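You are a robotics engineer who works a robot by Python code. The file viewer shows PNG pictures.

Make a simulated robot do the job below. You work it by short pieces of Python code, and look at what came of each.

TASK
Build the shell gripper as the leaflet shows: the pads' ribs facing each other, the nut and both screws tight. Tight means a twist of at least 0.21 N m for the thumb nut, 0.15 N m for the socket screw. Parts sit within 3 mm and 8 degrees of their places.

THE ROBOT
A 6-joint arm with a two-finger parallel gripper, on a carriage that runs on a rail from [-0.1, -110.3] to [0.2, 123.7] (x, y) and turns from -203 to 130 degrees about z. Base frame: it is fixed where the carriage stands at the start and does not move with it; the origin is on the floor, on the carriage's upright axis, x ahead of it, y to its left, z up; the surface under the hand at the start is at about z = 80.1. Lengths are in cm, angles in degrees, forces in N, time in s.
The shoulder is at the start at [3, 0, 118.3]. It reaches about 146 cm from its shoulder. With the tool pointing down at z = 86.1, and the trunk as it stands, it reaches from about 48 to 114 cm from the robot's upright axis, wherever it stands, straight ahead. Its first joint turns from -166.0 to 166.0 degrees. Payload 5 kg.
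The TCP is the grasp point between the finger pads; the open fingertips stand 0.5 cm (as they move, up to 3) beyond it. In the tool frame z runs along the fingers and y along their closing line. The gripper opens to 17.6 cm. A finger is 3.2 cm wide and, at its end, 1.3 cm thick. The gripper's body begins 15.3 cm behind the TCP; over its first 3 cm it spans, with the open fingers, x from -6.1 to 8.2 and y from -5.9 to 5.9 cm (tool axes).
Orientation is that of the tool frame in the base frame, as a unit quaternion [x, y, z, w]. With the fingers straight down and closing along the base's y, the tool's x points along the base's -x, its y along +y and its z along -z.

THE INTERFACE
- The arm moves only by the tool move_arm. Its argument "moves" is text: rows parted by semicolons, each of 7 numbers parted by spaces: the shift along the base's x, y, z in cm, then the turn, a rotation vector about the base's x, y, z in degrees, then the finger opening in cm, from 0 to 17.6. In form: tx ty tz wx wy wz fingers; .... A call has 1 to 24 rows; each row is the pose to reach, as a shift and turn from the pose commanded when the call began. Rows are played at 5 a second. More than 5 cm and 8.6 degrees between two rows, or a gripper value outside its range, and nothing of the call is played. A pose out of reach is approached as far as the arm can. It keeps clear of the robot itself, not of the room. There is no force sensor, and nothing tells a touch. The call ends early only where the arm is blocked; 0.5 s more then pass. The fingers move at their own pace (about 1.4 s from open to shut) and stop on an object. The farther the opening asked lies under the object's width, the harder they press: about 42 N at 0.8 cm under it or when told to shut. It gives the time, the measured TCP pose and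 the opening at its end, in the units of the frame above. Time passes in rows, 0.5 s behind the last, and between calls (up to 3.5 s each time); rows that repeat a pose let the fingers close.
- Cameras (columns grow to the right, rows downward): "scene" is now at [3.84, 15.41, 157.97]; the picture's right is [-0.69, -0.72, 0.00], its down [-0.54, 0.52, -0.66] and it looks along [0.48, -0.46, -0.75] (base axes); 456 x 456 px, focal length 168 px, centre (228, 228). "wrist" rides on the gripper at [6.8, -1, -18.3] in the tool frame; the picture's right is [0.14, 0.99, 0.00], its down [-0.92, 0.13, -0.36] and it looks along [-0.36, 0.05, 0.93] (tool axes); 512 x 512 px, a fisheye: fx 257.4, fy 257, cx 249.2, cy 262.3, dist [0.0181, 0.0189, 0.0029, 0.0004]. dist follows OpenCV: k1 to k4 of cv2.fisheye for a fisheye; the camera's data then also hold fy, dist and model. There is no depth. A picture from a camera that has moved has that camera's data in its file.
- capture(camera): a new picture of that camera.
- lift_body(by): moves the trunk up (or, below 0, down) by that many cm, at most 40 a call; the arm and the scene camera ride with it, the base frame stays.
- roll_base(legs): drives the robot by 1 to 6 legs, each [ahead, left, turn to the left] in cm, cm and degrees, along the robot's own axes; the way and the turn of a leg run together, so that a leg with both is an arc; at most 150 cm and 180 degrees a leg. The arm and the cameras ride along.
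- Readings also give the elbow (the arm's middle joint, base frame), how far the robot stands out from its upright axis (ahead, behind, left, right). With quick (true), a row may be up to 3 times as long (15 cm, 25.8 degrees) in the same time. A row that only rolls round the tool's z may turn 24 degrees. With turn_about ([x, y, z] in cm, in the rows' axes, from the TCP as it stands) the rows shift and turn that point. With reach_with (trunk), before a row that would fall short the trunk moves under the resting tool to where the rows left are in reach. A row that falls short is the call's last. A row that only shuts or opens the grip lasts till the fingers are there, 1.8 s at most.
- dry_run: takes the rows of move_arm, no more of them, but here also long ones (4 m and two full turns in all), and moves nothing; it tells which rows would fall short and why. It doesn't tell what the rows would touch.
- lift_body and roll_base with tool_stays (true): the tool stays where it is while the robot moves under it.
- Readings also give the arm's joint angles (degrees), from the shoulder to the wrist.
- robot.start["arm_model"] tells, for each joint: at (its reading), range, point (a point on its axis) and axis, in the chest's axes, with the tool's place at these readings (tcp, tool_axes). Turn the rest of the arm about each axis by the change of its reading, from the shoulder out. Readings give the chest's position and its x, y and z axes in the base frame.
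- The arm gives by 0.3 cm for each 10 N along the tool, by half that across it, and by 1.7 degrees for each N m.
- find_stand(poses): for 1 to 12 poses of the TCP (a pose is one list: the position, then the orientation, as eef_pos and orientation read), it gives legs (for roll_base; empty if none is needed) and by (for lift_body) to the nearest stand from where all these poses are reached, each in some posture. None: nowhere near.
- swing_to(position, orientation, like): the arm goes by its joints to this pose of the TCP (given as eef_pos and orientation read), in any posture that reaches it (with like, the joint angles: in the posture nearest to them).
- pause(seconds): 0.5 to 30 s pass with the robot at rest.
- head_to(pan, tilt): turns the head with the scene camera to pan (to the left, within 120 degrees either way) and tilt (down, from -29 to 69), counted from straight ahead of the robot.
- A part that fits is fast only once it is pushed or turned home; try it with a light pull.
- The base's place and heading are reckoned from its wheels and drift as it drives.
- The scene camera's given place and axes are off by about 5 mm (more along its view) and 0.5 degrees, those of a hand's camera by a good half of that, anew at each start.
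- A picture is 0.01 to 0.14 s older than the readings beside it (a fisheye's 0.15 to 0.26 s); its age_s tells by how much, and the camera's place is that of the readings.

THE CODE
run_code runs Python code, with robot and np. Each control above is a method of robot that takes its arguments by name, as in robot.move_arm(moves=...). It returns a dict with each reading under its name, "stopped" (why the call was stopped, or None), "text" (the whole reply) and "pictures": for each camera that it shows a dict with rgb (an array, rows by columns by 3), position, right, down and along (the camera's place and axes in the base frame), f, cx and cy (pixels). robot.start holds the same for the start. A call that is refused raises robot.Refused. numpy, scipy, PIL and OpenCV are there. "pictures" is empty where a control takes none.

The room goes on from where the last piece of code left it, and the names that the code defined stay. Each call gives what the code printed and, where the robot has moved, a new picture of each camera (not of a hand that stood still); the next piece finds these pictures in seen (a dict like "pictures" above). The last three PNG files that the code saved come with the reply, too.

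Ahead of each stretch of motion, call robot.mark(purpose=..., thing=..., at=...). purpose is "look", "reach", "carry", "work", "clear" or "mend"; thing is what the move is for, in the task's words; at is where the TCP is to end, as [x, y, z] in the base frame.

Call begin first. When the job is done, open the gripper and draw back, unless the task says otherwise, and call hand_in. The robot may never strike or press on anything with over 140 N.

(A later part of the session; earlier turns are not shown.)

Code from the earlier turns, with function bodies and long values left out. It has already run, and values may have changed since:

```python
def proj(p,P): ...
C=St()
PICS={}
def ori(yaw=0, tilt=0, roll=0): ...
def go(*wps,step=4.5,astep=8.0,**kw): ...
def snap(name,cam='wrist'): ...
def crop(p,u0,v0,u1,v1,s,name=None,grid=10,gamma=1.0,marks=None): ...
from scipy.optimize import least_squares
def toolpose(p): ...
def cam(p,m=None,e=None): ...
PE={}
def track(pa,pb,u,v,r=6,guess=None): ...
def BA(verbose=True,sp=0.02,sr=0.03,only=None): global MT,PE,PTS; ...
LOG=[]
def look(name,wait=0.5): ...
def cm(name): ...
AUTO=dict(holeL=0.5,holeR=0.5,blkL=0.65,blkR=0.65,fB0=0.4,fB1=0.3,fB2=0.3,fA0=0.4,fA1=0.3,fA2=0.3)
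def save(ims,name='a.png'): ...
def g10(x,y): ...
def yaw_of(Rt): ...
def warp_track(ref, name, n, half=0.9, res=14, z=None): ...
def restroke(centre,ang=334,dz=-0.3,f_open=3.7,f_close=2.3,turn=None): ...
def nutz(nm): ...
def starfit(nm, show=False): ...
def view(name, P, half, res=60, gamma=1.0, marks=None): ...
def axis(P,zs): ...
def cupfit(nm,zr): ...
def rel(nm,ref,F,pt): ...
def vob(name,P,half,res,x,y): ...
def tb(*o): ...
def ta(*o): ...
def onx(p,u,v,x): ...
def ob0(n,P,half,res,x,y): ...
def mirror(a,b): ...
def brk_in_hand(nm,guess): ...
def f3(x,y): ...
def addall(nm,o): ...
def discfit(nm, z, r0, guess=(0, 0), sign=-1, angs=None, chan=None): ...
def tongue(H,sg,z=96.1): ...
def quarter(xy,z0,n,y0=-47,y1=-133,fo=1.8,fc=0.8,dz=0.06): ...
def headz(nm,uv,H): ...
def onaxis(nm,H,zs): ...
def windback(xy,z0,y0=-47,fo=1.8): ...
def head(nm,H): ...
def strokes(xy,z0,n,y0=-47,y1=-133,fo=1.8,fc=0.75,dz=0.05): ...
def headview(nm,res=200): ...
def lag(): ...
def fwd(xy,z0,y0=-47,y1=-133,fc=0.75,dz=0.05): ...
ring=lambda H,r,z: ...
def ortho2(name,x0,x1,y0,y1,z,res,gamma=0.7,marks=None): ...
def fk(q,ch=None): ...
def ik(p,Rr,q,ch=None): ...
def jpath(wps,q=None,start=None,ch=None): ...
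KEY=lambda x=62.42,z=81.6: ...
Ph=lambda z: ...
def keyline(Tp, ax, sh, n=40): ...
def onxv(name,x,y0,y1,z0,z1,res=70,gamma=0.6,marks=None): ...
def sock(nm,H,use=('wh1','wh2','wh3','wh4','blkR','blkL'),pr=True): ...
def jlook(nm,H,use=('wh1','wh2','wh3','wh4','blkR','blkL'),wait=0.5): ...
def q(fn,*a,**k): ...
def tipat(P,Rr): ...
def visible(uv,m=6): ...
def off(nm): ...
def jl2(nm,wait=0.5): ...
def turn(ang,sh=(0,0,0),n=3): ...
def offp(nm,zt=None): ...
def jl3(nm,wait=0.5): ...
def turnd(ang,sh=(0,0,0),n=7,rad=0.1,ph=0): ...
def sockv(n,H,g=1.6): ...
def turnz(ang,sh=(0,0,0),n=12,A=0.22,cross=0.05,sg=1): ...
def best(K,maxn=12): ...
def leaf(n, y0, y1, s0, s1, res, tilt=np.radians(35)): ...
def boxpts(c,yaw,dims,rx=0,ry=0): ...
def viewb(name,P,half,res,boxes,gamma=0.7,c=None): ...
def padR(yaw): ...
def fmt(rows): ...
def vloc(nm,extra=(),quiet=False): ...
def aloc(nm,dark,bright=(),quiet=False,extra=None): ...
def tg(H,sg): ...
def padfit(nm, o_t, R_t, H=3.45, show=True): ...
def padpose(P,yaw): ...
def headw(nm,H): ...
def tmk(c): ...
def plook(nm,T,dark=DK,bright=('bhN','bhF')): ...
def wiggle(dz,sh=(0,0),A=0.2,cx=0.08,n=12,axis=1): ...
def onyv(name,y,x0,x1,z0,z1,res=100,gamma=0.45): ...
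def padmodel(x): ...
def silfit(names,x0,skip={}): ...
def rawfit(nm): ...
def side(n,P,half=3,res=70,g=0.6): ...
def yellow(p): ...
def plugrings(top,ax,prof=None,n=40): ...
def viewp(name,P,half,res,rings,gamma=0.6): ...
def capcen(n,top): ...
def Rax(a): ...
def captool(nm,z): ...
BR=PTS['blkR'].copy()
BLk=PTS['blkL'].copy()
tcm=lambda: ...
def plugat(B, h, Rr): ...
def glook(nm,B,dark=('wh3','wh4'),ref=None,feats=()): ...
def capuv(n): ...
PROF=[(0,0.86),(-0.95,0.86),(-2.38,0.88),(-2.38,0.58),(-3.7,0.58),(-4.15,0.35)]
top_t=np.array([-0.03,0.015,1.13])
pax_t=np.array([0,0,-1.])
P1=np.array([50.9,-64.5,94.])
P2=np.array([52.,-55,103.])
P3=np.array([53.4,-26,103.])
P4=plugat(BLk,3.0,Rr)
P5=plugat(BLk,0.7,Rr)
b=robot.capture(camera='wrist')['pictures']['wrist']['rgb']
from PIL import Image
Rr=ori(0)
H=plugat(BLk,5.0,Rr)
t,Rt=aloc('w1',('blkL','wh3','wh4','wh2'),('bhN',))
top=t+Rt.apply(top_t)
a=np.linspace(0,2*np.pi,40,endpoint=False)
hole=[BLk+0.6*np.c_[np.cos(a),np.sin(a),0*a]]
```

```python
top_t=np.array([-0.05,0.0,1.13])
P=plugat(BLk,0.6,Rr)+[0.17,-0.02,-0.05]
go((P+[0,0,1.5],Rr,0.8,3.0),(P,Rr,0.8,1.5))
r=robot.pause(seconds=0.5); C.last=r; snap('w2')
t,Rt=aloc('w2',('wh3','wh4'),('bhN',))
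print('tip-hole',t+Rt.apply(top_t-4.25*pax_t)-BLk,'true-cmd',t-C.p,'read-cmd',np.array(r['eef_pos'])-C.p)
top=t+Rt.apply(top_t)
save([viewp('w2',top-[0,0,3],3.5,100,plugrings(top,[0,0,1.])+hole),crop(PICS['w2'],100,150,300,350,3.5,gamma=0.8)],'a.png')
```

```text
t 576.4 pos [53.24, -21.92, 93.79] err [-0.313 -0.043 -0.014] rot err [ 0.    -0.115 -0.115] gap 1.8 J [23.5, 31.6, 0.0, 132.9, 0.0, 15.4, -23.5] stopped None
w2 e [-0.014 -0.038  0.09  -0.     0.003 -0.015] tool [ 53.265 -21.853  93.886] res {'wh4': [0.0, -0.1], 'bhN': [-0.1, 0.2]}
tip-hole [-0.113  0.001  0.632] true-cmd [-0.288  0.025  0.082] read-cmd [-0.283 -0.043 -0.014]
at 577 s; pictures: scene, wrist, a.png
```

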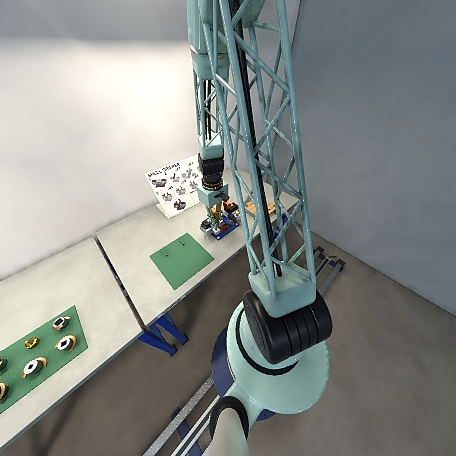

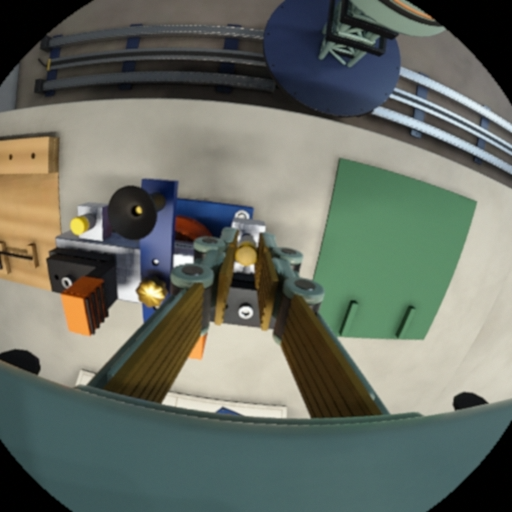

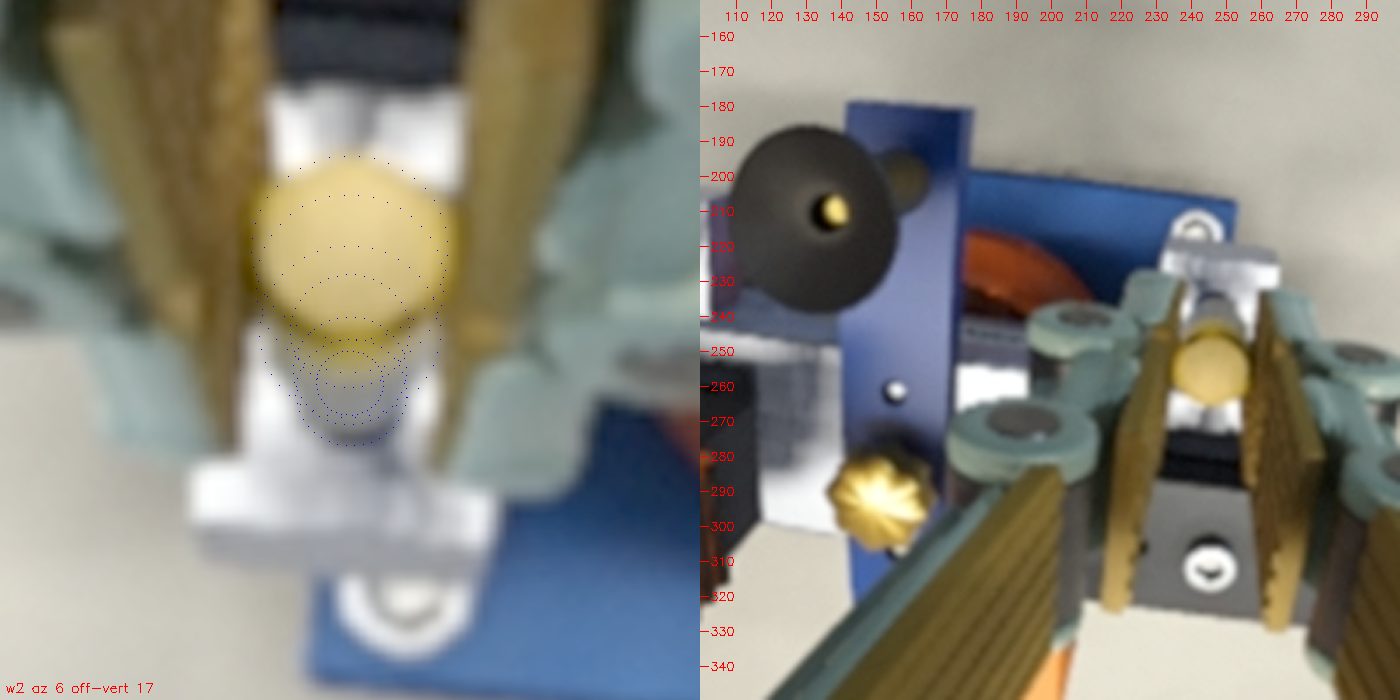

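```python
def wl(nm):
    r=robot.pause(seconds=0.5); C.last=r; snap(nm)
    t,Rt=aloc(nm,('wh3','wh4'),('bhN',))
    print(nm,'tip-hole',t+Rt.apply(top_t-4.25*pax_t)-BLk,'true-cmd',t-C.p,'read-cmd',np.array(r['eef_pos'])-C.p,'rot',np.degrees((Rt*C.R.inv()).as_rotvec()),'gap',r['finger_gap'],'cap',captool(nm,1.13))
    return t,Rt
P=C.p.copy()
go((P+[0.09,0,-0.5],Rr,0.8,0.5),(P+[0.09,0,-1.8],Rr,0.8,0.45))
t,Rt=wl('w3')
top=t+Rt.apply(top_t)
save([viewp('w3',top-[0,0,3],3.5,100,plugrings(top,[0,0,1.])+hole),crop(PICS['w3'],100,150,300,350,3.5,gamma=0.8)],'a.png')
```

```text
t 578.2 pos [53.52, -21.89, 91.92] err [-0.123 -0.013 -0.084] rot err [ 0.     0.    -0.115] gap 1.8 J [23.5, 33.5, 0.0, 132.9, -0.1, 13.5, -23.3] stopped None
w3 e [ 0.044  0.005 -0.023  0.013 -0.002 -0.011] tool [ 53.426 -21.84   91.992] res {'wh4': [0.1, -0.1], 'bhN': [-0.2, 0.2]}
w3 tip-hole [ 0.048  0.004 -1.262] true-cmd [-0.218  0.037 -0.012] read-cmd [-0.123 -0.013 -0.074] rot [-0.131 -0.062 -0.173] gap 1.8 cap [-0.025 -0.035  0.89 ]
at 579 s; pictures: scene, wrist, a.png
```

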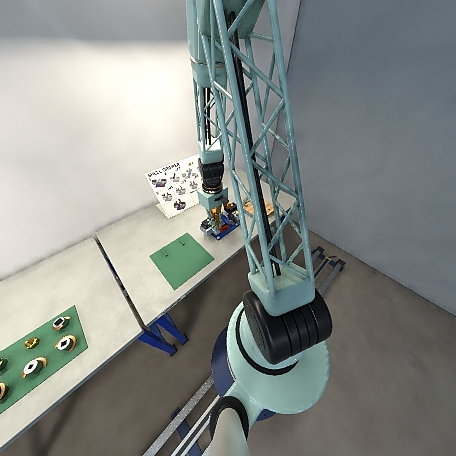

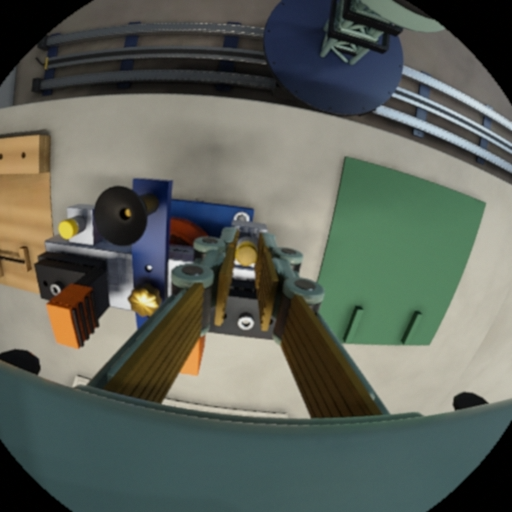

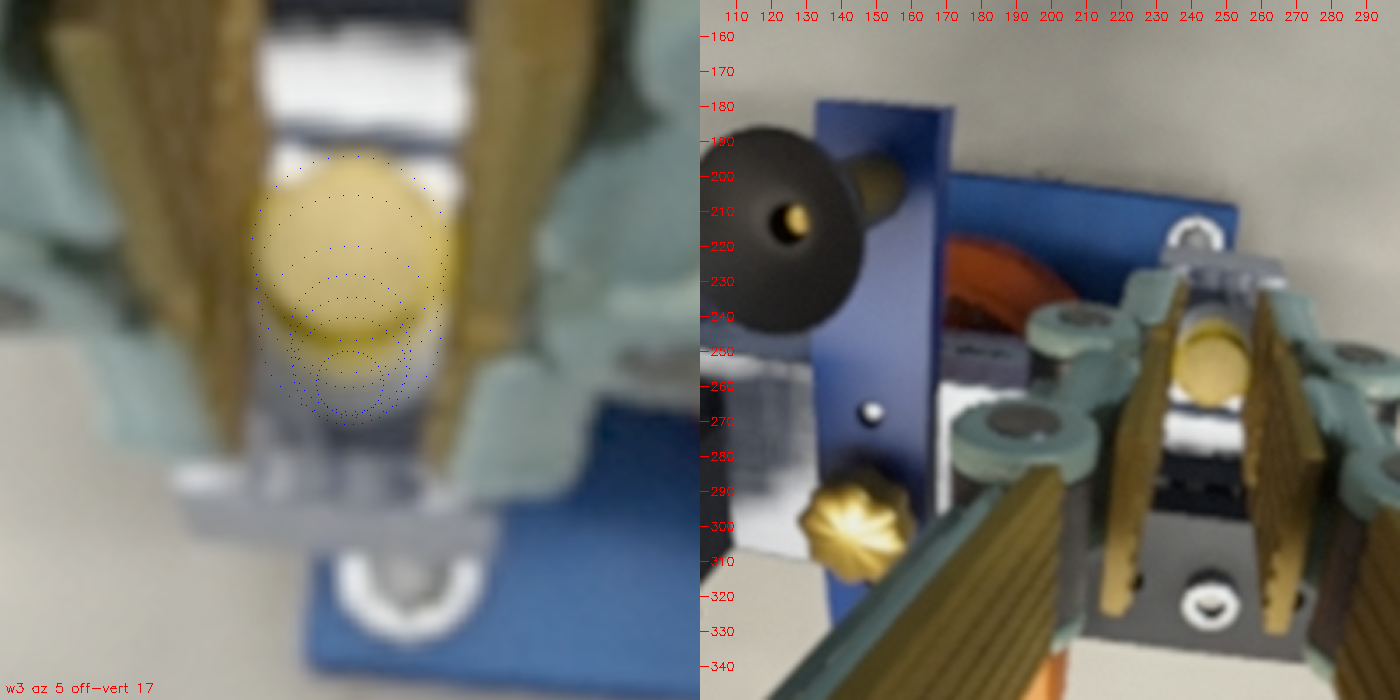

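```python
P=C.p.copy()
robot.mark(purpose='work',thing='second yellow-capped plug: press home',at=(P+[0,0,-0.6]).tolist())
go((P+[-0.03,0,-1.35],Rr,0.8,0.3))
t,Rt=wl('w4')
top=t+Rt.apply(top_t)
save([viewp('w4',top-[0,0,3],3.5,100,plugrings(top,[0,0,1.])+hole),crop(PICS['w4'],100,150,300,350,3.5,gamma=0.8)],'a.png')
```

```text
t 579.9 pos [53.39, -21.84, 91.41] err [-0.223  0.037  0.756] rot err [ 0.115 -0.115 -0.115] gap 1.8 J [23.6, 34.2, 0.0, 132.9, 0.8, 12.9, -24.3] stopped None
w4 e [-0.004 -0.048  0.079  0.012  0.001 -0.028] tool [ 53.39  -21.862  91.352] res {'wh4': [0.1, -0.2], 'bhN': [-0.3, 0.4]}
w4 tip-hole [ 0.001 -0.006 -1.902] true-cmd [-0.224  0.015  0.698] read-cmd [-0.223  0.047  0.746] rot [-0.01   0.057 -0.086] gap 1.8 cap [ 0.012 -0.03   0.889]
at 580 s; pictures: scene, wrist, a.png
```

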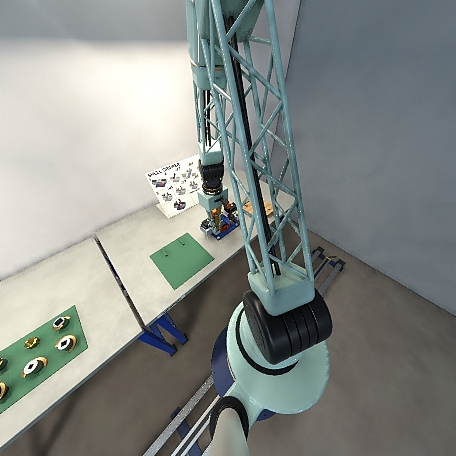

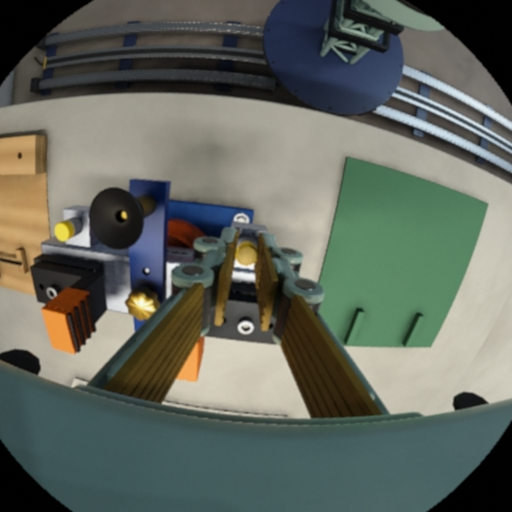

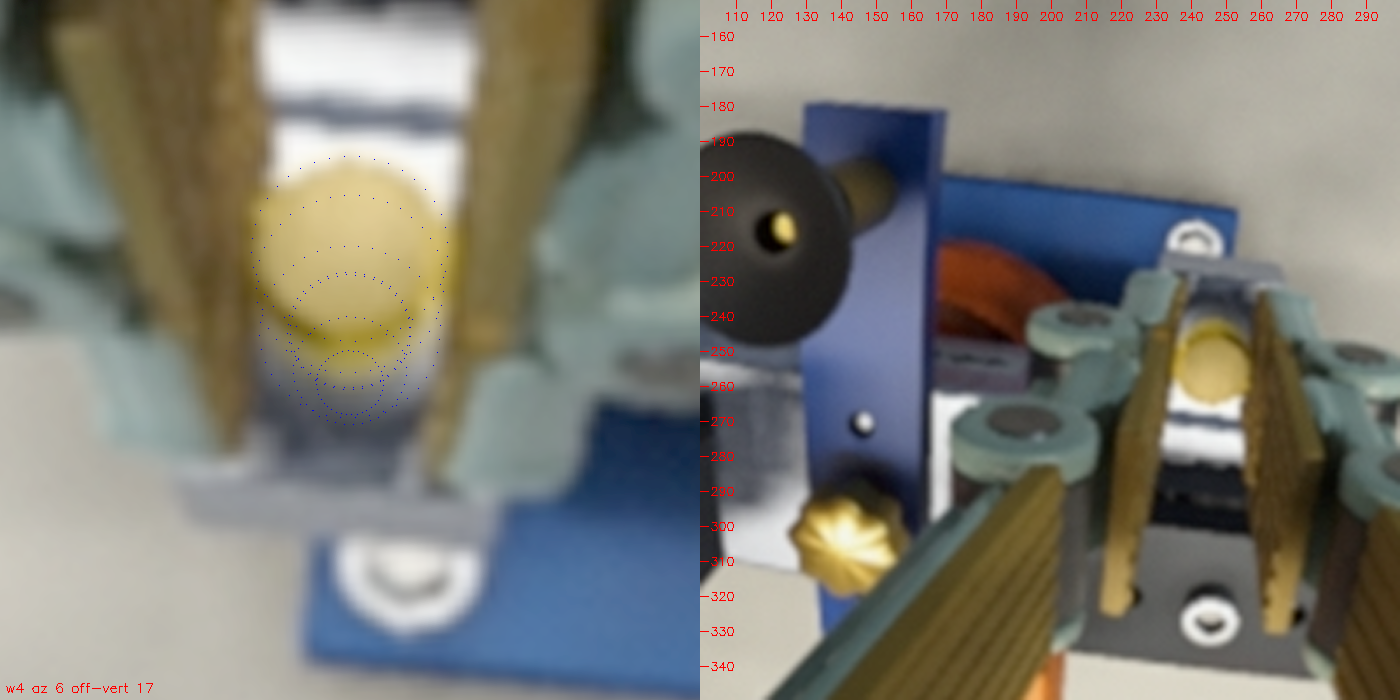

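```python
robot.mark(purpose='work',thing='second yellow-capped plug: light pull to try it',at=[53.4,-21.86,91.45])
go(([C.p[0],C.p[1],91.72],Rr,0.8,0.4))
t,Rt=wl('w5')
```

```text
t 581.4 pos [53.56, -21.99, 91.65] err [-0.053 -0.113 -0.07 ] rot err [-0.115 -0.115 -0.115] gap 1.8 J [23.4, 33.7, 0.0, 133.1, -0.1, 13.1, -23.2] stopped None
w5 e [-0.019 -0.011  0.018  0.008  0.001 -0.015] tool [ 53.416 -21.815  91.729] res {'wh4': [0.1, -0.1], 'bhN': [-0.1, 0.2]}
w5 tip-hole [ 0.042  0.035 -1.525] true-cmd [-0.197  0.062  0.009] read-cmd [-0.053 -0.113 -0.11 ] rot [-0.077 -0.103 -0.16 ] gap 1.8 cap [ 0.006 -0.02   0.895]
at 582 s; pictures: scene, wrist
```

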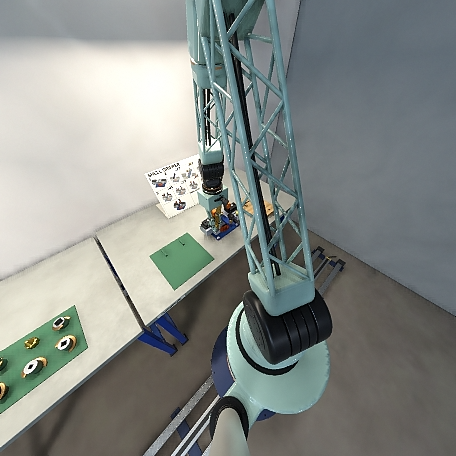

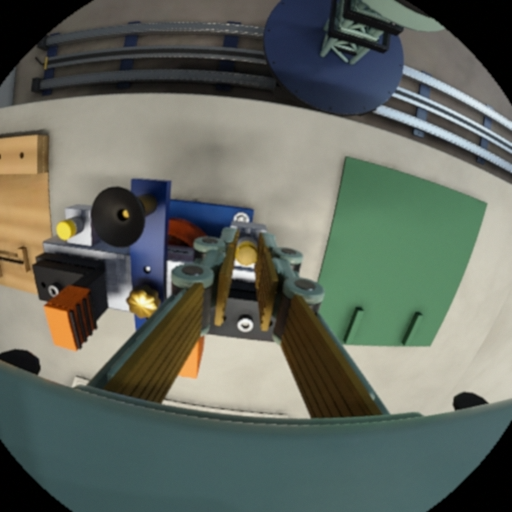

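```python
names=list(PICS.keys()); print(len(names)); 
for n in names[-26:]:
    p=PICS[n]
    try:
        t,Rt=toolpose(p); e=PE.get(n)
        tt=t+(e[:3] if e is not None else 0)
        try: ct=captool(n,1.13)
        except Exception as ex: ct=None
        print(n,'read',np.round(p['tcp'],2),'cam',np.round(t,2),'true',np.round(tt,2) if e is not None else None,'gap',p['gap'],'cap',None if ct is None else np.round(ct,3))
    except Exception as ex: print(n,ex)
print([ (l[0],np.round(l[1],2).tolist()) for l in LOG[-14:]])
```

```text
187
s14 read [ 59.07 -23.22  97.02] cam [ 59.01 -23.21  97.05] true [ 59.03 -23.23  97.12] gap 3.8 cap [0.223 0.048 1.   ]
s15 read [ 59.14 -21.2  101.08] cam [ 59.13 -21.32 100.93] true [ 59.11 -21.31 100.97] gap 4.94 cap [-0.195 -0.007  0.77 ]
t0 read [ 46.   -14.12  88.38] cam [ 45.98 -13.98  88.52] true None gap 4.94 cap [ 0.048 -0.103  0.867]
t1 read [ 45.19 -13.26  84.11] cam [ 45.24 -13.19  84.23] true None gap 4.71 cap [-0.028  0.058  0.936]
t2 read [ 45.18 -13.26  84.12] cam [ 45.24 -13.2   84.24] true None gap 3.84 cap [ 0.02  -0.07   0.865]
t3 read [ 58.77 -34.73 100.67] cam [ 58.69 -34.56 100.63] true [ 58.75 -34.54 100.71] gap 3.84 cap [ 0.058 -0.004  1.041]
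t4 read [ 59.   -34.57  99.73] cam [ 58.81 -34.43  99.52] true [ 58.86 -34.43  99.55] gap 3.84 cap [ 0.052 -0.047  1.015]
t5 read [ 58.86 -34.49  97.09] cam [ 58.95 -34.35  97.26] true [ 58.82 -34.42  97.24] gap 3.84 cap [ 0.043 -0.013  1.041]
t6 read [ 58.84 -33.38 101.45] cam [ 58.78 -33.38 101.44] true [ 58.84 -33.33 101.37] gap 4.99 cap [0.195 0.073 0.841]
u0 read [ 49.9  -51.2   89.01] cam [ 49.93 -51.32  88.91] true [ 49.98 -51.22  88.87] gap 3.04 cap [-0.018  0.084  0.812]
u1 read [ 49.85 -51.54  85.77] cam [ 49.91 -51.57  85.73] true [ 49.9  -51.5   85.69] gap 2.72 cap [-0.008  0.093  0.871]
u2 read [ 50.   -51.54  85.72] cam [ 49.98 -51.48  85.72] true [ 49.94 -51.36  85.69] gap 0.94 cap [ 0.031 -0.182  0.908]
u3 read [ 49.97 -51.5   89.1 ] cam [ 49.87 -51.38  89.02] true [ 49.97 -51.36  88.98] gap 3.6 cap [ 0.258 -0.079  1.057]
u4 read [ 59.4  -51.22  85.18] cam [ 59.35 -51.21  85.31] true [ 59.34 -51.17  85.22] gap 2.9 cap [-0.046  0.077  0.862]
u5 read [ 55.76 -51.55  83.29] cam [ 55.77 -51.5   83.34] true [ 55.72 -51.47  83.33] gap 2.57 cap [0.028 0.2   0.871]
u6 read [ 55.72 -51.6   83.3 ] cam [ 55.69 -51.49  83.22] true [ 55.69 -51.49  83.21] gap 1.74 cap [-0.149  0.032  0.736]
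u7 read [ 55.78 -51.44  86.83] cam [ 55.72 -51.37  86.7 ] true None gap 1.74 cap [-0.103  0.07   0.732]
u8 read [ 51.66 -40.07  93.71] cam [ 51.44 -39.99  93.6 ] true [ 51.47 -39.92  93.72] gap 1.74 cap [-0.138  0.121  0.975]
u9 read [ 51.84 -40.3   91.99] cam [ 51.76 -40.32  92.01] true [ 51.68 -40.21  91.98] gap 1.74 cap [-0.308  0.005  0.856]
u10 read [ 51.63 -40.23  91.22] cam [ 51.62 -40.2   91.12] true [ 51.61 -40.15  91.14] gap 1.74 cap [-0.186  0.193  0.911]
u11 read [ 51.65 -40.17  91.02] cam [ 51.68 -40.13  90.9 ] true [ 51.6  -40.15  90.94] gap 1.74 cap [-0.093  0.236  0.895]
u12 read [ 51.68 -40.14  91.07] cam [ 51.63 -40.03  90.98] true [ 51.61 -40.1   90.99] gap 1.74 cap [-0.159  0.231  0.914]
u13 read [ 50.39 -41.19  93.82] cam [ 50.26 -41.15  93.73] true [ 50.19 -41.11  93.94] gap 3.0 cap [-0.01  -0.052  0.731]
v0 read [ 50.71 -65.65  88.42] cam [ 50.7  -65.51  88.42] true [ 50.63 -65.48  88.41] gap 3.0 cap [0.093 0.079 0.906]
v1 read [ 50.7  -65.82  85.43] cam [ 50.66 -65.88  85.29] true [ 50.74 -65.76  85.38] gap 2.64 cap [-0.048  0.011  0.883]
v2 read [ 50.69 -65.82  85.42] cam [ 50.66 -65.88  85.28] true [ 50.74 -65.76  85.38] gap 1.8 cap [-0.002  0.013  0.932]
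[('u1', [49.99, -51.52, 85.72]), ('u2', [49.99, -51.39, 85.72]), ('u3', [49.99, -51.39, 89.22]), ('u4', [59.37, -51.35, 85.39]), ('u5', [55.79, -51.5, 83.42]), ('u6', [55.79, -51.42, 83.32]), ('u7', [55.79, -51.42, 86.82]), ('u8', [51.69, -40.07, 93.62]), ('u9', [51.93, -40.2, 91.93]), ('u13', [50.38, -41.13, 93.86]), ('v0', [50.7, -65.75, 88.4]), ('v1', [50.83, -65.91, 85.4]), ('v2', [50.83, -65.91, 85.4]), ('w1', [53.4, -21.87, 98.25])]
at 582 s; pictures: none, as the robot has not moved
```

```python
robot.mark(purpose='mend',thing='second yellow-capped plug: press home again',at=[53.4,-21.86,91.3])
go(([C.p[0],C.p[1],90.35],Rr,0.8,0.3))
t,Rt=wl('w6')
top=t+Rt.apply(top_t)
save([viewp('w4',top-[0,0,2],2.5,130,[]),viewp('w6',top-[0,0,2],2.5,130,[])],'a.png')
```

```text
t 583.3 pos [53.48, -21.89, 91.27] err [-0.133 -0.013  0.92 ] rot err [ 0.    -0.115 -0.115] gap 1.8 J [23.5, 34.4, 0.0, 133.0, 0.4, 12.6, -23.8] stopped None
w6 e [ 0.008 -0.006  0.102  0.005  0.003 -0.021] tool [ 53.425 -21.87   91.143] res {'wh4': [0.1, -0.2], 'bhN': [-0.1, 0.4]}
w6 tip-hole [ 0.043 -0.018 -2.111] true-cmd [-0.188  0.007  0.793] read-cmd [-0.123 -0.013  0.92 ] rot [-0.052 -0.014 -0.152] gap 1.8 cap [-0.041 -0.028  0.882]
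at 584 s; pictures: scene, wrist, a.png
```

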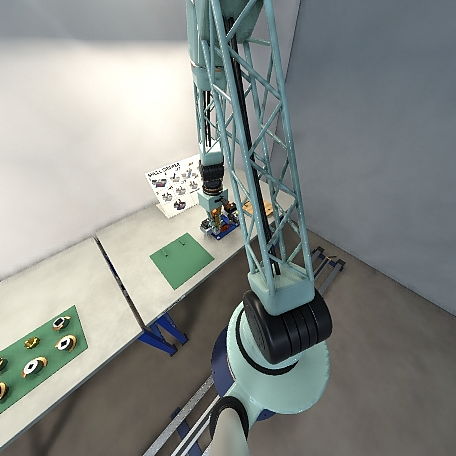

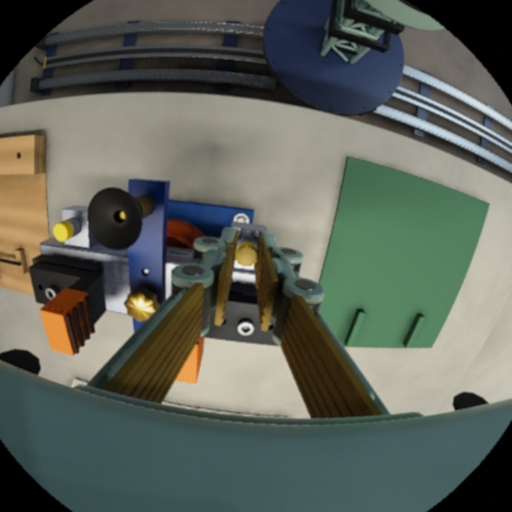

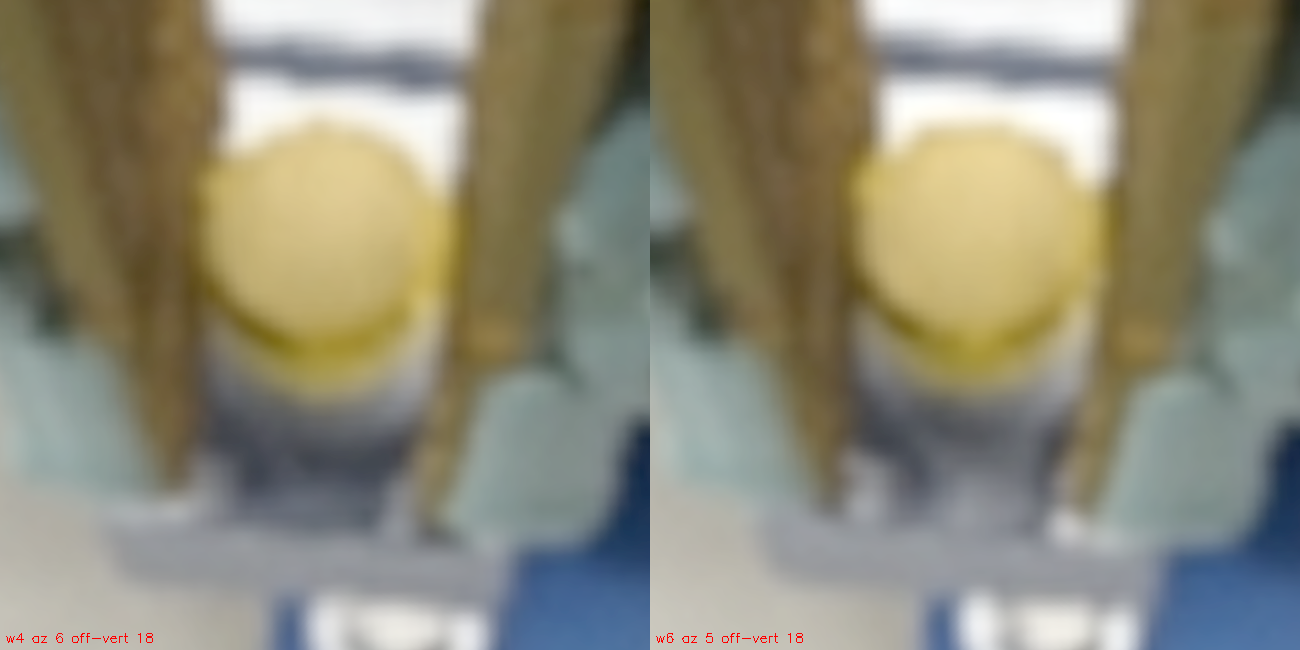

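```python
robot.mark(purpose='work',thing='second yellow-capped plug: light pull to try it',at=[53.42,-21.87,91.2])
go(([C.p[0],C.p[1],91.38],Rr,0.8,0.35))
t,Rt=wl('w7')
```

```text
t 584.6 pos [53.49, -21.89, 91.27] err [-0.123 -0.013 -0.11 ] rot err [ 0.     0.    -0.115] gap 1.8 J [23.4, 34.3, 0.0, 133.0, -0.1, 12.7, -23.2] stopped None
w7 e [-0.069  0.015  0.075 -0.007  0.004 -0.009] tool [ 53.429 -21.862  91.225] res {'wh4': [-0.0, -0.1], 'bhN': [0.1, 0.1]}
w7 tip-hole [ 0.037 -0.006 -2.029] true-cmd [-0.185  0.015 -0.155] read-cmd [-0.123 -0.003 -0.11 ] rot [-0.017  0.084 -0.205] gap 1.8 cap [-0.028 -0.026  0.89 ]
at 585 s; pictures: scene, wrist
```

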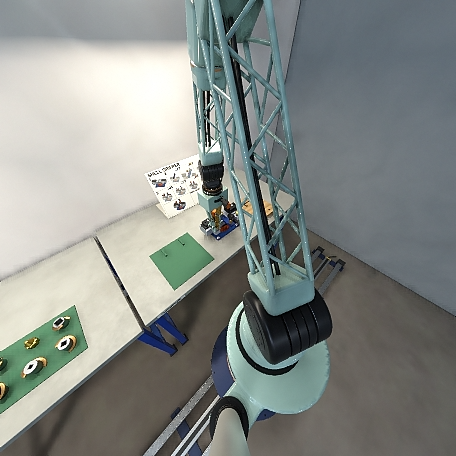

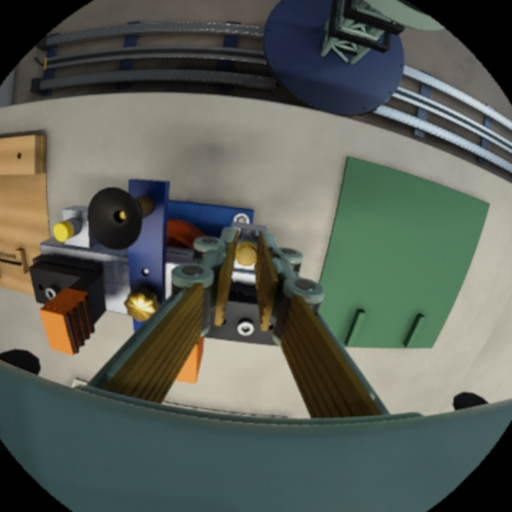

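```python
PTS['cupNtop']=np.array([50.5,-30.37,94.3]); PTS['nutT']=np.array([58.9,-30.36,91.8]); PTS['plugAtop']=np.array([53.43,-38.84,90.27]); PTS['headR']=np.array([58.93,-39.54,92.15]); PTS['padRc']=np.array([58.9,-35.,96.85]); PTS['plateLn']=np.array([52.7,-22.6,81.0])
def dmove(a,b,feats,r=9):
    ca=cm(a); P=np.array([PTS[n] for n in feats]); A=proj(ca,P)
    B=np.array([track(PICS[a],PICS[b],*uv,r=r,guess=tuple(proj(cm(b),Pi))) for uv,Pi in zip(A,P)])
    f=lambda e: np.r_[((proj(cam(PICS[a],None,PE[a]+e),P)-B)/0.15).ravel(),e[3:]/0.1]
    s=least_squares(f,np.zeros(6),loss='soft_l1'); print(a,b,'d',np.round(s.x,3),'res',np.round(s.fun[:-3]*0.15,2).tolist())
F=['cupNtop','nutT','plugAtop','headR','padRc','bhN','headL','wh4','matc']
for a,b in (('w3','w4'),('w4','w5'),('w4','w6'),('w6','w7')): dmove(a,b,F)
save([crop(PICS['w6'],20,130,300,400,3,marks=[tuple(proj(cm('w6'),PTS[n])) for n in F])],'a.png')
```

```text
w3 w4 d [-0.038  0.003 -0.559  0.199  0.023  0.035] res [-0.04, 0.01, 0.03, -0.06, 0.02, -0.01, -0.0, -0.14, 1.39, 5.71, -0.11, -0.07, -0.14, -0.04, -0.04, -0.03, 0.24, 2.7]
w4 w5 d [ 0.037  0.018  0.263 -0.204 -0.078 -0.049] res [0.04, -0.05, -0.15, 0.23, 0.02, -0.02, 0.07, 0.08, -6.2, -23.16, 0.07, 0.26, 0.39, 0.02, 0.01, 0.04, -13.57, -27.66]
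w4 w6 d [ 0.005  0.017 -0.165  0.024  0.03   0.042] res [0.01, 0.04, -0.02, -0.21, 0.04, 0.04, -0.14, -0.05, 34.77, 46.91, -0.01, -0.18, -0.25, -0.05, -0.06, -0.04, 0.92, 2.64]
w6 w7 d [ 0.028 -0.016 -0.037 -0.165  0.009 -0.107] res [0.02, -0.01, -0.21, 0.22, -0.0, -0.02, 0.17, 0.09, -5.75, -22.01, 0.11, 0.11, 0.41, 0.02, 0.01, -0.01, -14.88, -29.66]
at 585 s; pictures: a.png
```

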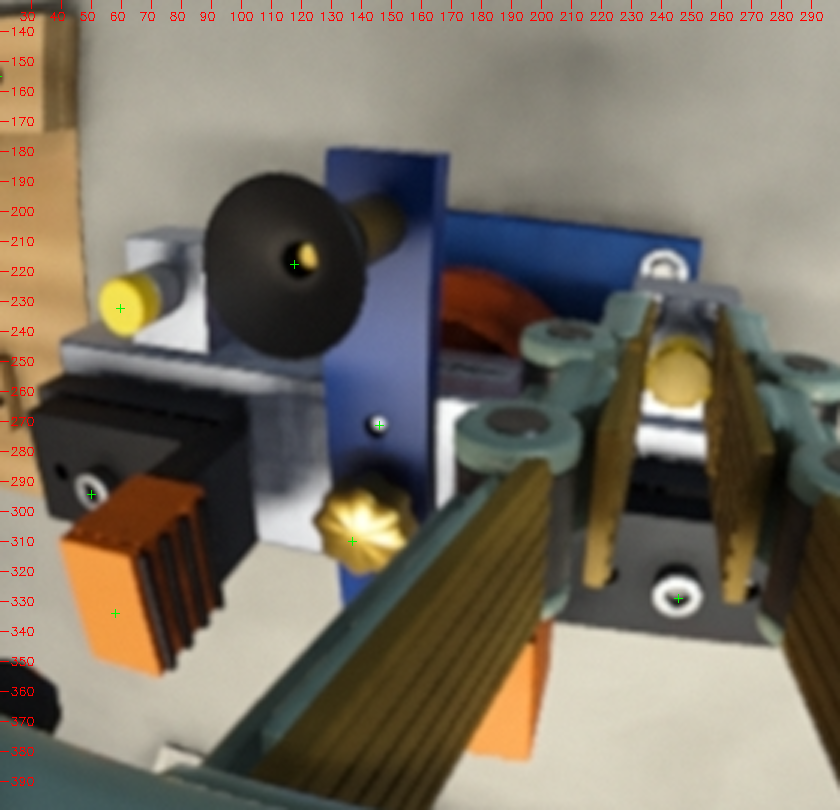

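```python
def dmove(a,b,feats,r=9):
    ca=cm(a); P=np.array([PTS[n] for n in feats]); A=proj(ca,P)
    B=np.array([track(PICS[a],PICS[b],*uv,r=r,guess=tuple(proj(cm(b),Pi))) for uv,Pi in zip(A,P)])
    f=lambda e: np.r_[((proj(cam(PICS[a],None,PE[a]+e),P)-B)/0.15).ravel(),e[3:]/0.2]
    s=least_squares(f,np.zeros(6),loss='cauchy'); J=s.jac; sd=np.sqrt(np.diag(np.linalg.inv(J.T@J)))
    print(a,b,'d',np.round(s.x,3),'sd',np.round(sd[:3],3),'res',np.round(s.fun[:-3]*0.15,2).tolist())
def bp(nm,u,v,z):
    c=cm(nm); s=least_squares(lambda xy: proj(c,np.r_[xy,z])-[u,v],[55,-25.]); return np.r_[s.x,z]
PTS['mc1']=bp('w6',346,158,80.12); PTS['mc2']=bp('w6',486,204,80.12); PTS['mc3']=bp('w6',430,347,80.12); PTS['plb']=bp('w6',241,220,81.1); PTS['bcn']=bp('w6',168,182,89.4); PTS['padc']=bp('w6',72,353,96.85)
F=['cupNtop','nutT','plugAtop','headR','bhN','headL','wh4','mc1','mc2','mc3','bcn','padc']
for a,b in (('w2','w3'),('w3','w4'),('w3','w5'),('w3','w6'),('w3','w7'),('w4','w5'),('w4','w6'),('w6','w7')): dmove(a,b,F)
```

```text
w2 w3 d [ 0.201 -0.018 -1.919 -0.066  0.056 -0.099] sd [0.009 0.016 0.021] res [-0.55, 0.0, -0.1, 0.53, -0.28, -0.5, 0.02, -0.0, 0.0, -0.0, 0.24, -0.13, -0.01, -0.02, 1.09, 1.11, -0.88, 0.06, 0.05, -1.35, -1.24, 0.1, 0.1, -0.93]
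w3 w4 d [-0.035 -0.005 -0.57   0.185  0.047  0.024] sd [0.007 0.008 0.012] res [-0.01, -0.0, 0.07, 0.01, 0.04, 0.02, 0.01, -0.08, -0.06, -0.02, -0.03, 0.03, 0.0, 0.02, -0.13, -0.19, 0.06, -0.03, -0.07, 0.3, 0.15, -0.02, -0.01, 0.28]
w3 w5 d [ 0.011  0.01  -0.32  -0.027 -0.06  -0.027] sd [0.011 0.011 0.014] res [-0.01, -0.11, -0.13, 0.14, 0.02, -0.07, 0.03, -0.03, 0.0, 0.17, 0.41, 0.08, -0.02, -0.05, 0.83, 0.52, -0.04, -0.05, 0.02, -0.56, -0.06, 0.13, 0.05, -0.13]
w3 w6 d [-0.022  0.003 -0.755  0.178  0.102  0.035] sd [0.009 0.011 0.017] res [-0.0, 0.01, 0.12, -0.06, 0.09, 0.13, -0.11, -0.04, -0.01, -0.1, -0.11, 0.09, -0.01, 0.09, -0.7, -0.45, 0.08, -0.02, -0.17, 0.77, 0.21, -0.08, -0.01, 0.41]
w3 w7 d [ 0.013 -0.007 -0.802 -0.016  0.108 -0.071] sd [0.009 0.012 0.012] res [-0.11, -0.08, -0.09, 0.09, 0.04, -0.01, 0.01, 0.0, 0.03, -0.06, 0.22, 0.1, 0.03, 0.01, 0.17, 0.23, -0.02, -0.02, -0.08, -0.15, -0.26, 0.02, 0.05, -0.04]
w4 w5 d [ 0.044  0.02   0.254 -0.222 -0.128 -0.049] sd [0.013 0.014 0.02 ] res [-0.05, -0.1, -0.18, 0.16, -0.02, -0.1, 0.06, 0.0, 0.04, 0.18, 0.37, -0.02, -0.01, -0.07, 0.9, 0.94, -0.24, 0.02, 0.07, -0.98, -0.29, 0.19, 0.1, -0.56]
w4 w6 d [ 0.014  0.008 -0.185 -0.012  0.058  0.013] sd [0.008 0.009 0.014] res [-0.01, 0.0, 0.03, -0.12, 0.06, 0.08, -0.12, 0.03, 0.04, -0.12, -0.1, 0.04, 0.02, 0.05, -0.53, -0.31, 0.05, 0.01, -0.09, 0.52, 0.06, -0.09, 0.02, 0.15]
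w6 w7 d [ 0.034 -0.009 -0.042 -0.182 -0.011 -0.108] sd [0.011 0.016 0.018] res [-0.11, -0.08, -0.3, 0.16, -0.06, -0.09, 0.12, 0.02, 0.04, 0.04, 0.33, -0.02, -0.0, -0.07, 0.82, 0.91, -0.27, 0.03, 0.05, -1.1, -0.48, 0.15, 0.09, -0.5]
at 585 s; pictures: none, as the robot has not moved
```

```python
P=C.p.copy(); E=np.array([50.5,-24.0,106.])
jpath([(P+[0,0,4],Rr,3.0),(E,Rr,7.0)])
robot.mark(purpose='clear',thing='second yellow-capped plug',at=E.tolist())
go((P+[0,0,-0.15],Rr,3.0),(P+[0,0,1.5],Rr,3.0,1.7),(P+[0,0,4.5],Rr,3.2,3.1),([53.0,-22.2,100.],Rr,4.5),([51.8,-23.0,103.5],Rr,6.0),(E,Rr,7.5))
look('x1')
save([crop(PICS['x1'],60,130,330,400,4,gamma=0.8)],'a.png')
```

```text
[ 23  30 132   0  18 -23] travel [0 4 1 0 5 0] minJ5 13  
[ 27  20 131   0  29 -27] travel [ 3 11  1  0 12  3] minJ5 18  
t 586.9 pos [50.57, -23.98, 106.13] err [0.07 0.02 0.13] rot err [ 0.229 -0.115  0.   ] gap 7.5 J [26.8, 19.7, 0.0, 130.7, 0.5, 29.6, -27.2] stopped None
x1 tool [ 50.533 -23.883 105.963] -cmd [ 0.033  0.117 -0.037] read-tool [ 0.067 -0.107  0.177] rot [ 0.12  -0.004 -0.094] gap 7.5 J [26.8, 19.7, 0.0, 130.7, 0.3, 29.7, -27.0]
at 587 s; pictures: scene, wrist, a.png
```

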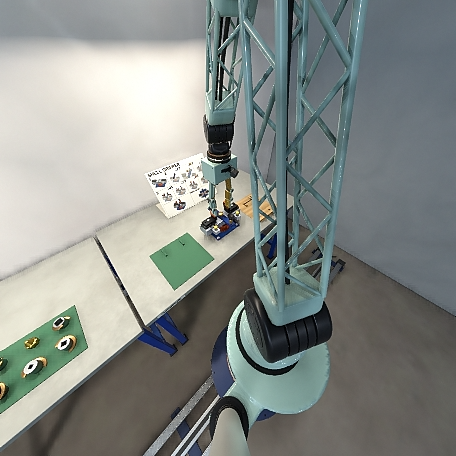

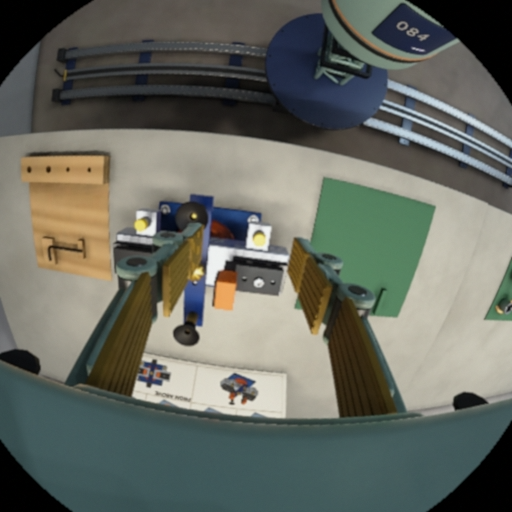

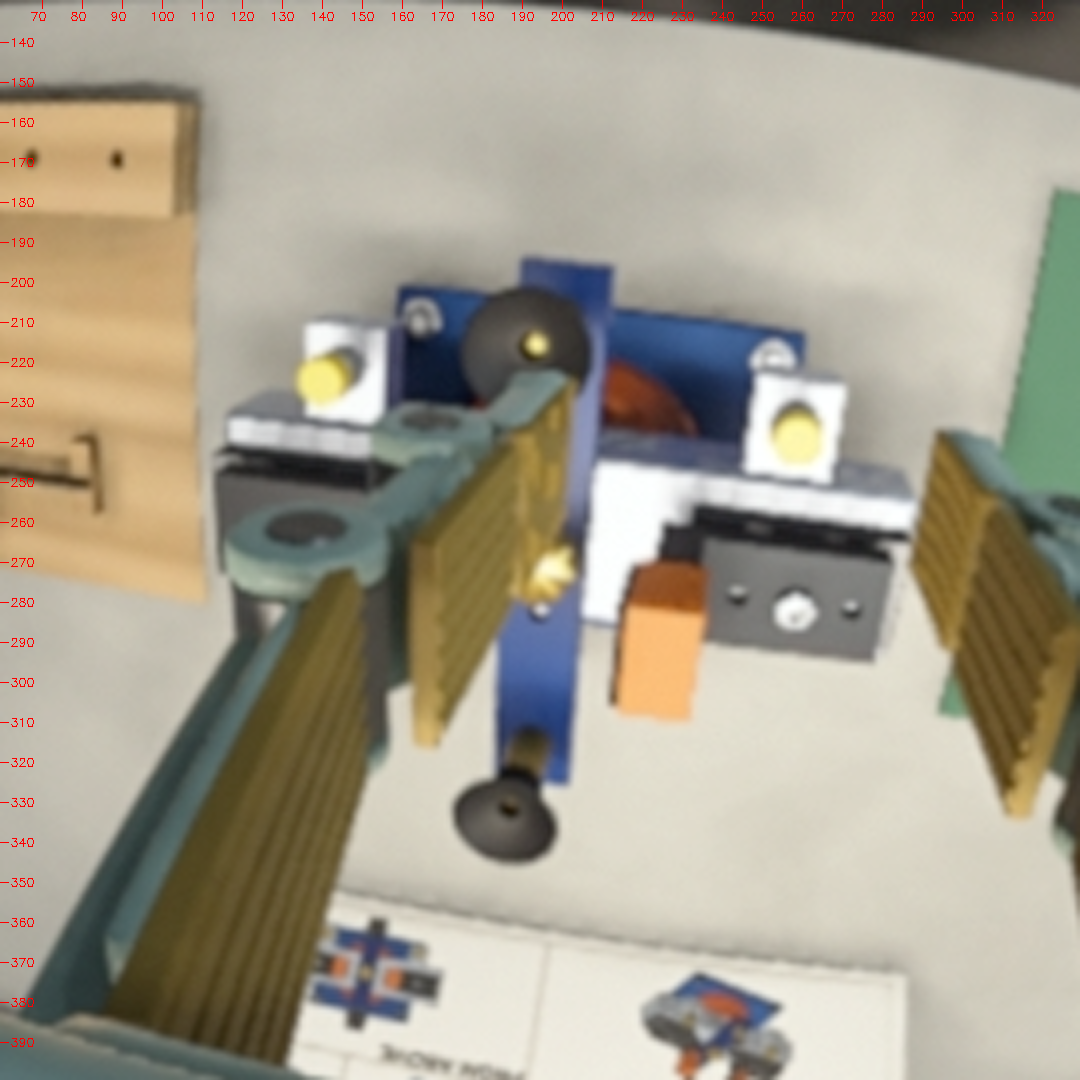

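```python
t,Rt=aloc('x1',('wh1','wh2','wh3','wh4'),())
PTS['plugBtop']=BLk+[0,0,2.4]
ims=[viewp('x1',BLk+[0,0,1.2],2.5,100,plugrings(BLk+[0,0,2.4],[0,0,1.],prof=PROF[:3])),viewp('x1',BR+[0,0,1.2],2.5,100,plugrings(BR+[0,0,2.4],[0,0,1.],prof=PROF[:3]))]
save(ims,'a.png')
# best stored pictures of the leaflet
LC=np.array([91.,-30.5,90.]); sc=[]
for n,p in PICS.items():
    try:
        c=cam(p); uv=proj(c,LC); d=np.linalg.norm(LC-np.array(c['position']))
        if p['rgb'].shape[0]==512 and 60<uv[0]<450 and 60<uv[1]<400: sc.append((round(d,1),n,np.round(uv).tolist()))
    except Exception: pass
print(sorted(sc)[:12])
import glob,os; print(sorted(glob.glob('*.png'),key=os.path.getmtime))
```

```text
x1 e [-0.005  0.035 -0.013  0.002  0.     0.   ] tool [ 50.528 -23.848 105.95 ] res {'wh1': [0.0, 0.0], 'wh2': [-0.0, 0.0], 'wh3': [-0.0, 0.0], 'wh4': [0.1, -0.0]}
[(np.float64(26.4), 'w2b', [260.0, 188.0]), (np.float64(30.7), 'c7', [392.0, 63.0]), (np.float64(30.8), 'c10', [392.0, 64.0]), (np.float64(30.8), 'c3', [391.0, 65.0]), (np.float64(30.8), 'c8', [391.0, 65.0]), (np.float64(30.8), 'c9', [391.0, 64.0]), (np.float64(30.9), 'c4', [391.0, 65.0]), (np.float64(30.9), 'c5', [391.0, 65.0]), (np.float64(31.0), 'c6', [390.0, 66.0]), (np.float64(32.1), 'c2', [385.0, 69.0]), (np.float64(42.9), 'q15', [436.0, 65.0]), (np.float64(43.5), 'h2', [432.0, 370.0])]
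['c.png', 'b.png', 's.png', 'w.png', 'a.png']
at 587 s; pictures: a.png
```

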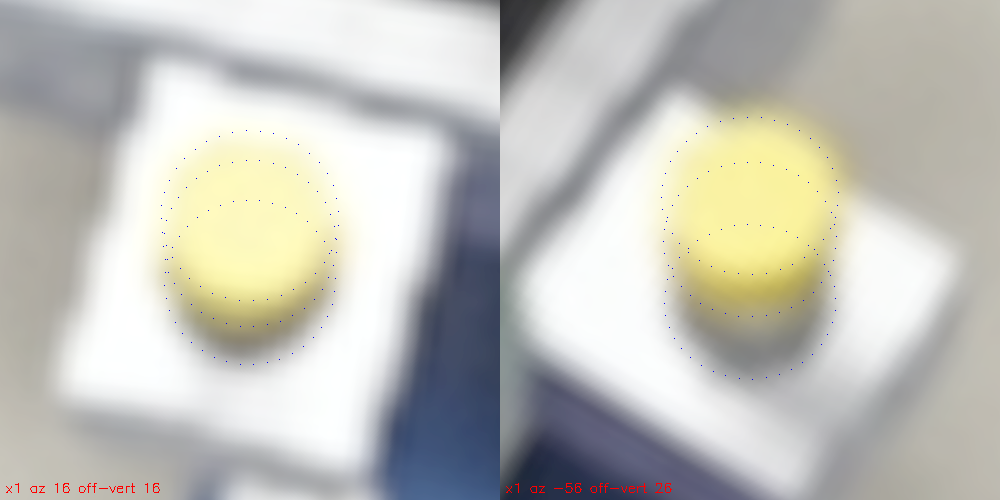

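```python
im=PICS['w2b']['rgb']; Image.fromarray(im).resize((1280,1280),Image.LANCZOS).save('b.png')
s=robot.capture(camera='scene')['pictures']['scene']['rgb']
Image.fromarray(s[140:300,130:300]).resize((1020,960),Image.LANCZOS).save('s.png')
```

```text
at 587 s; pictures: b.png, s.png
```

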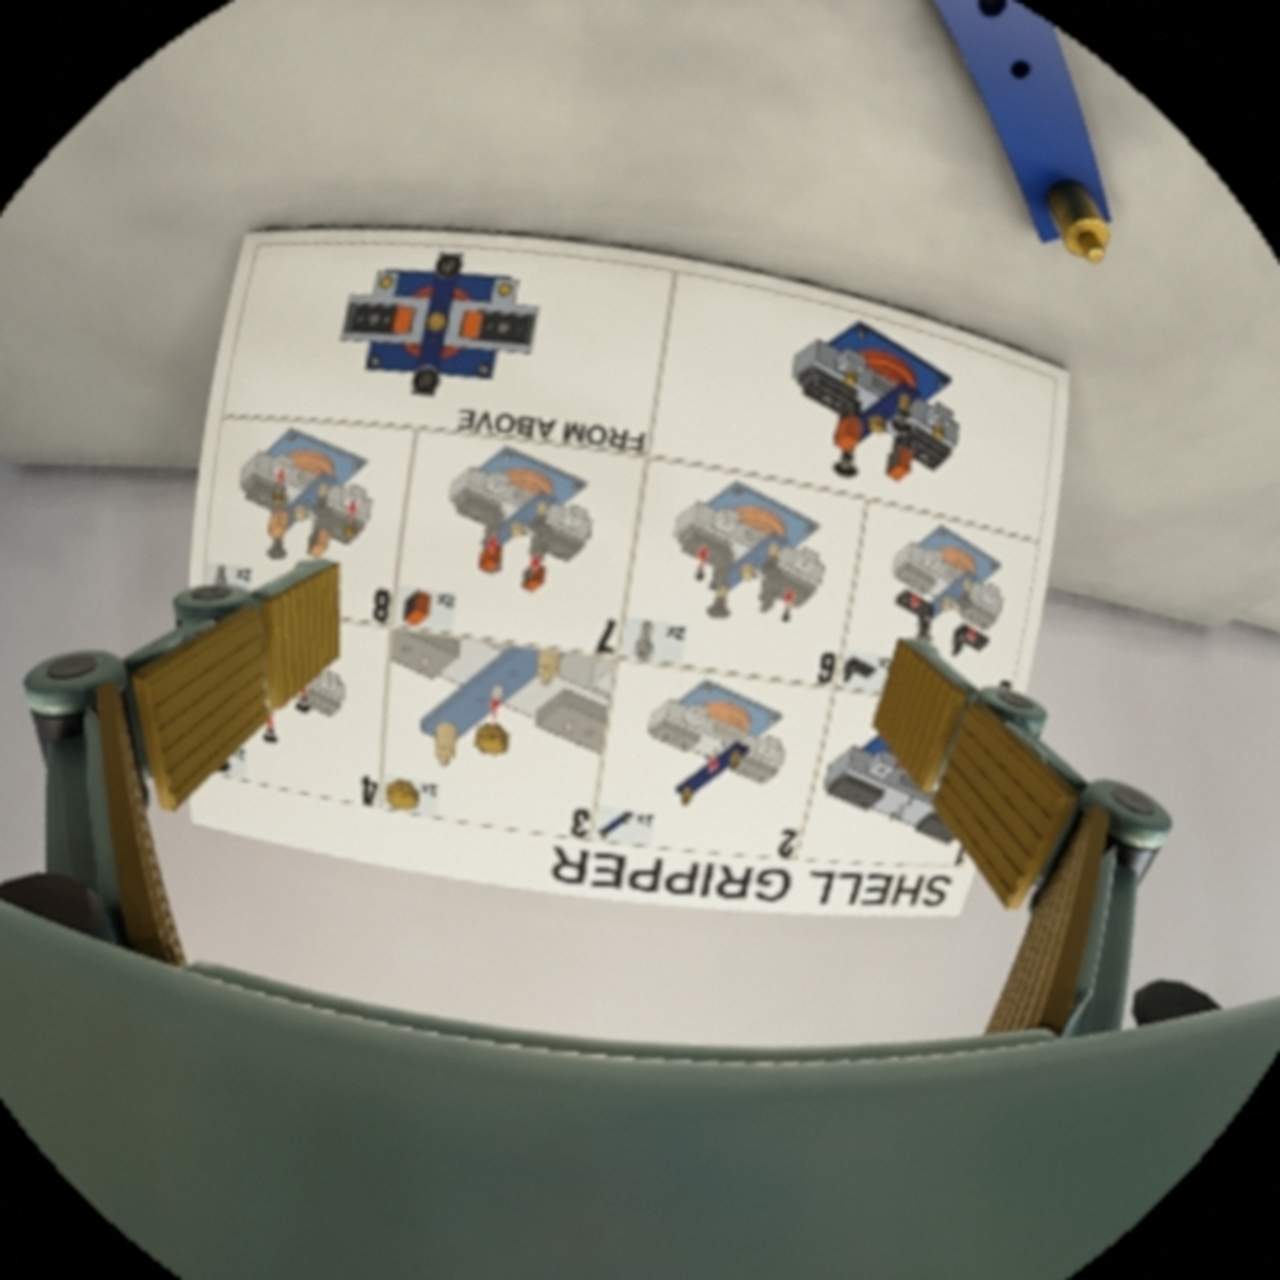

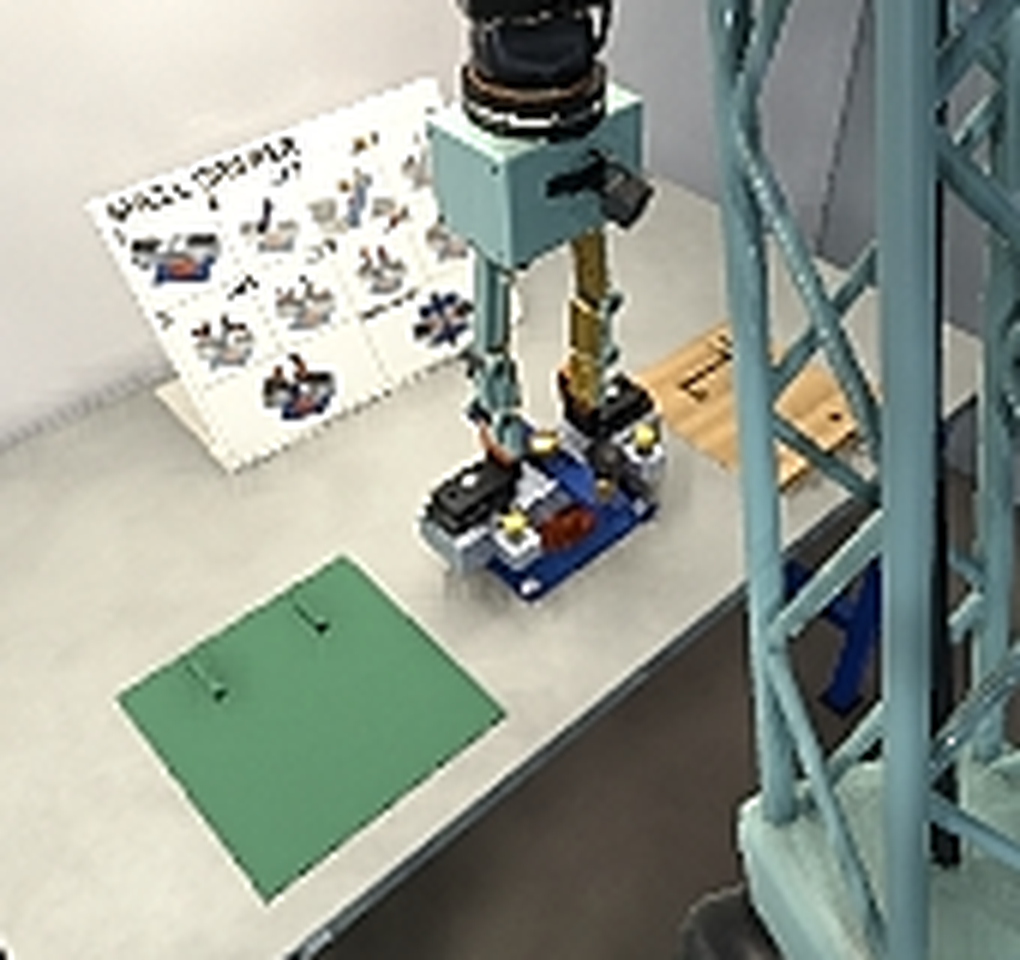

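Request:
hand_in()

```text
Handed in.
```

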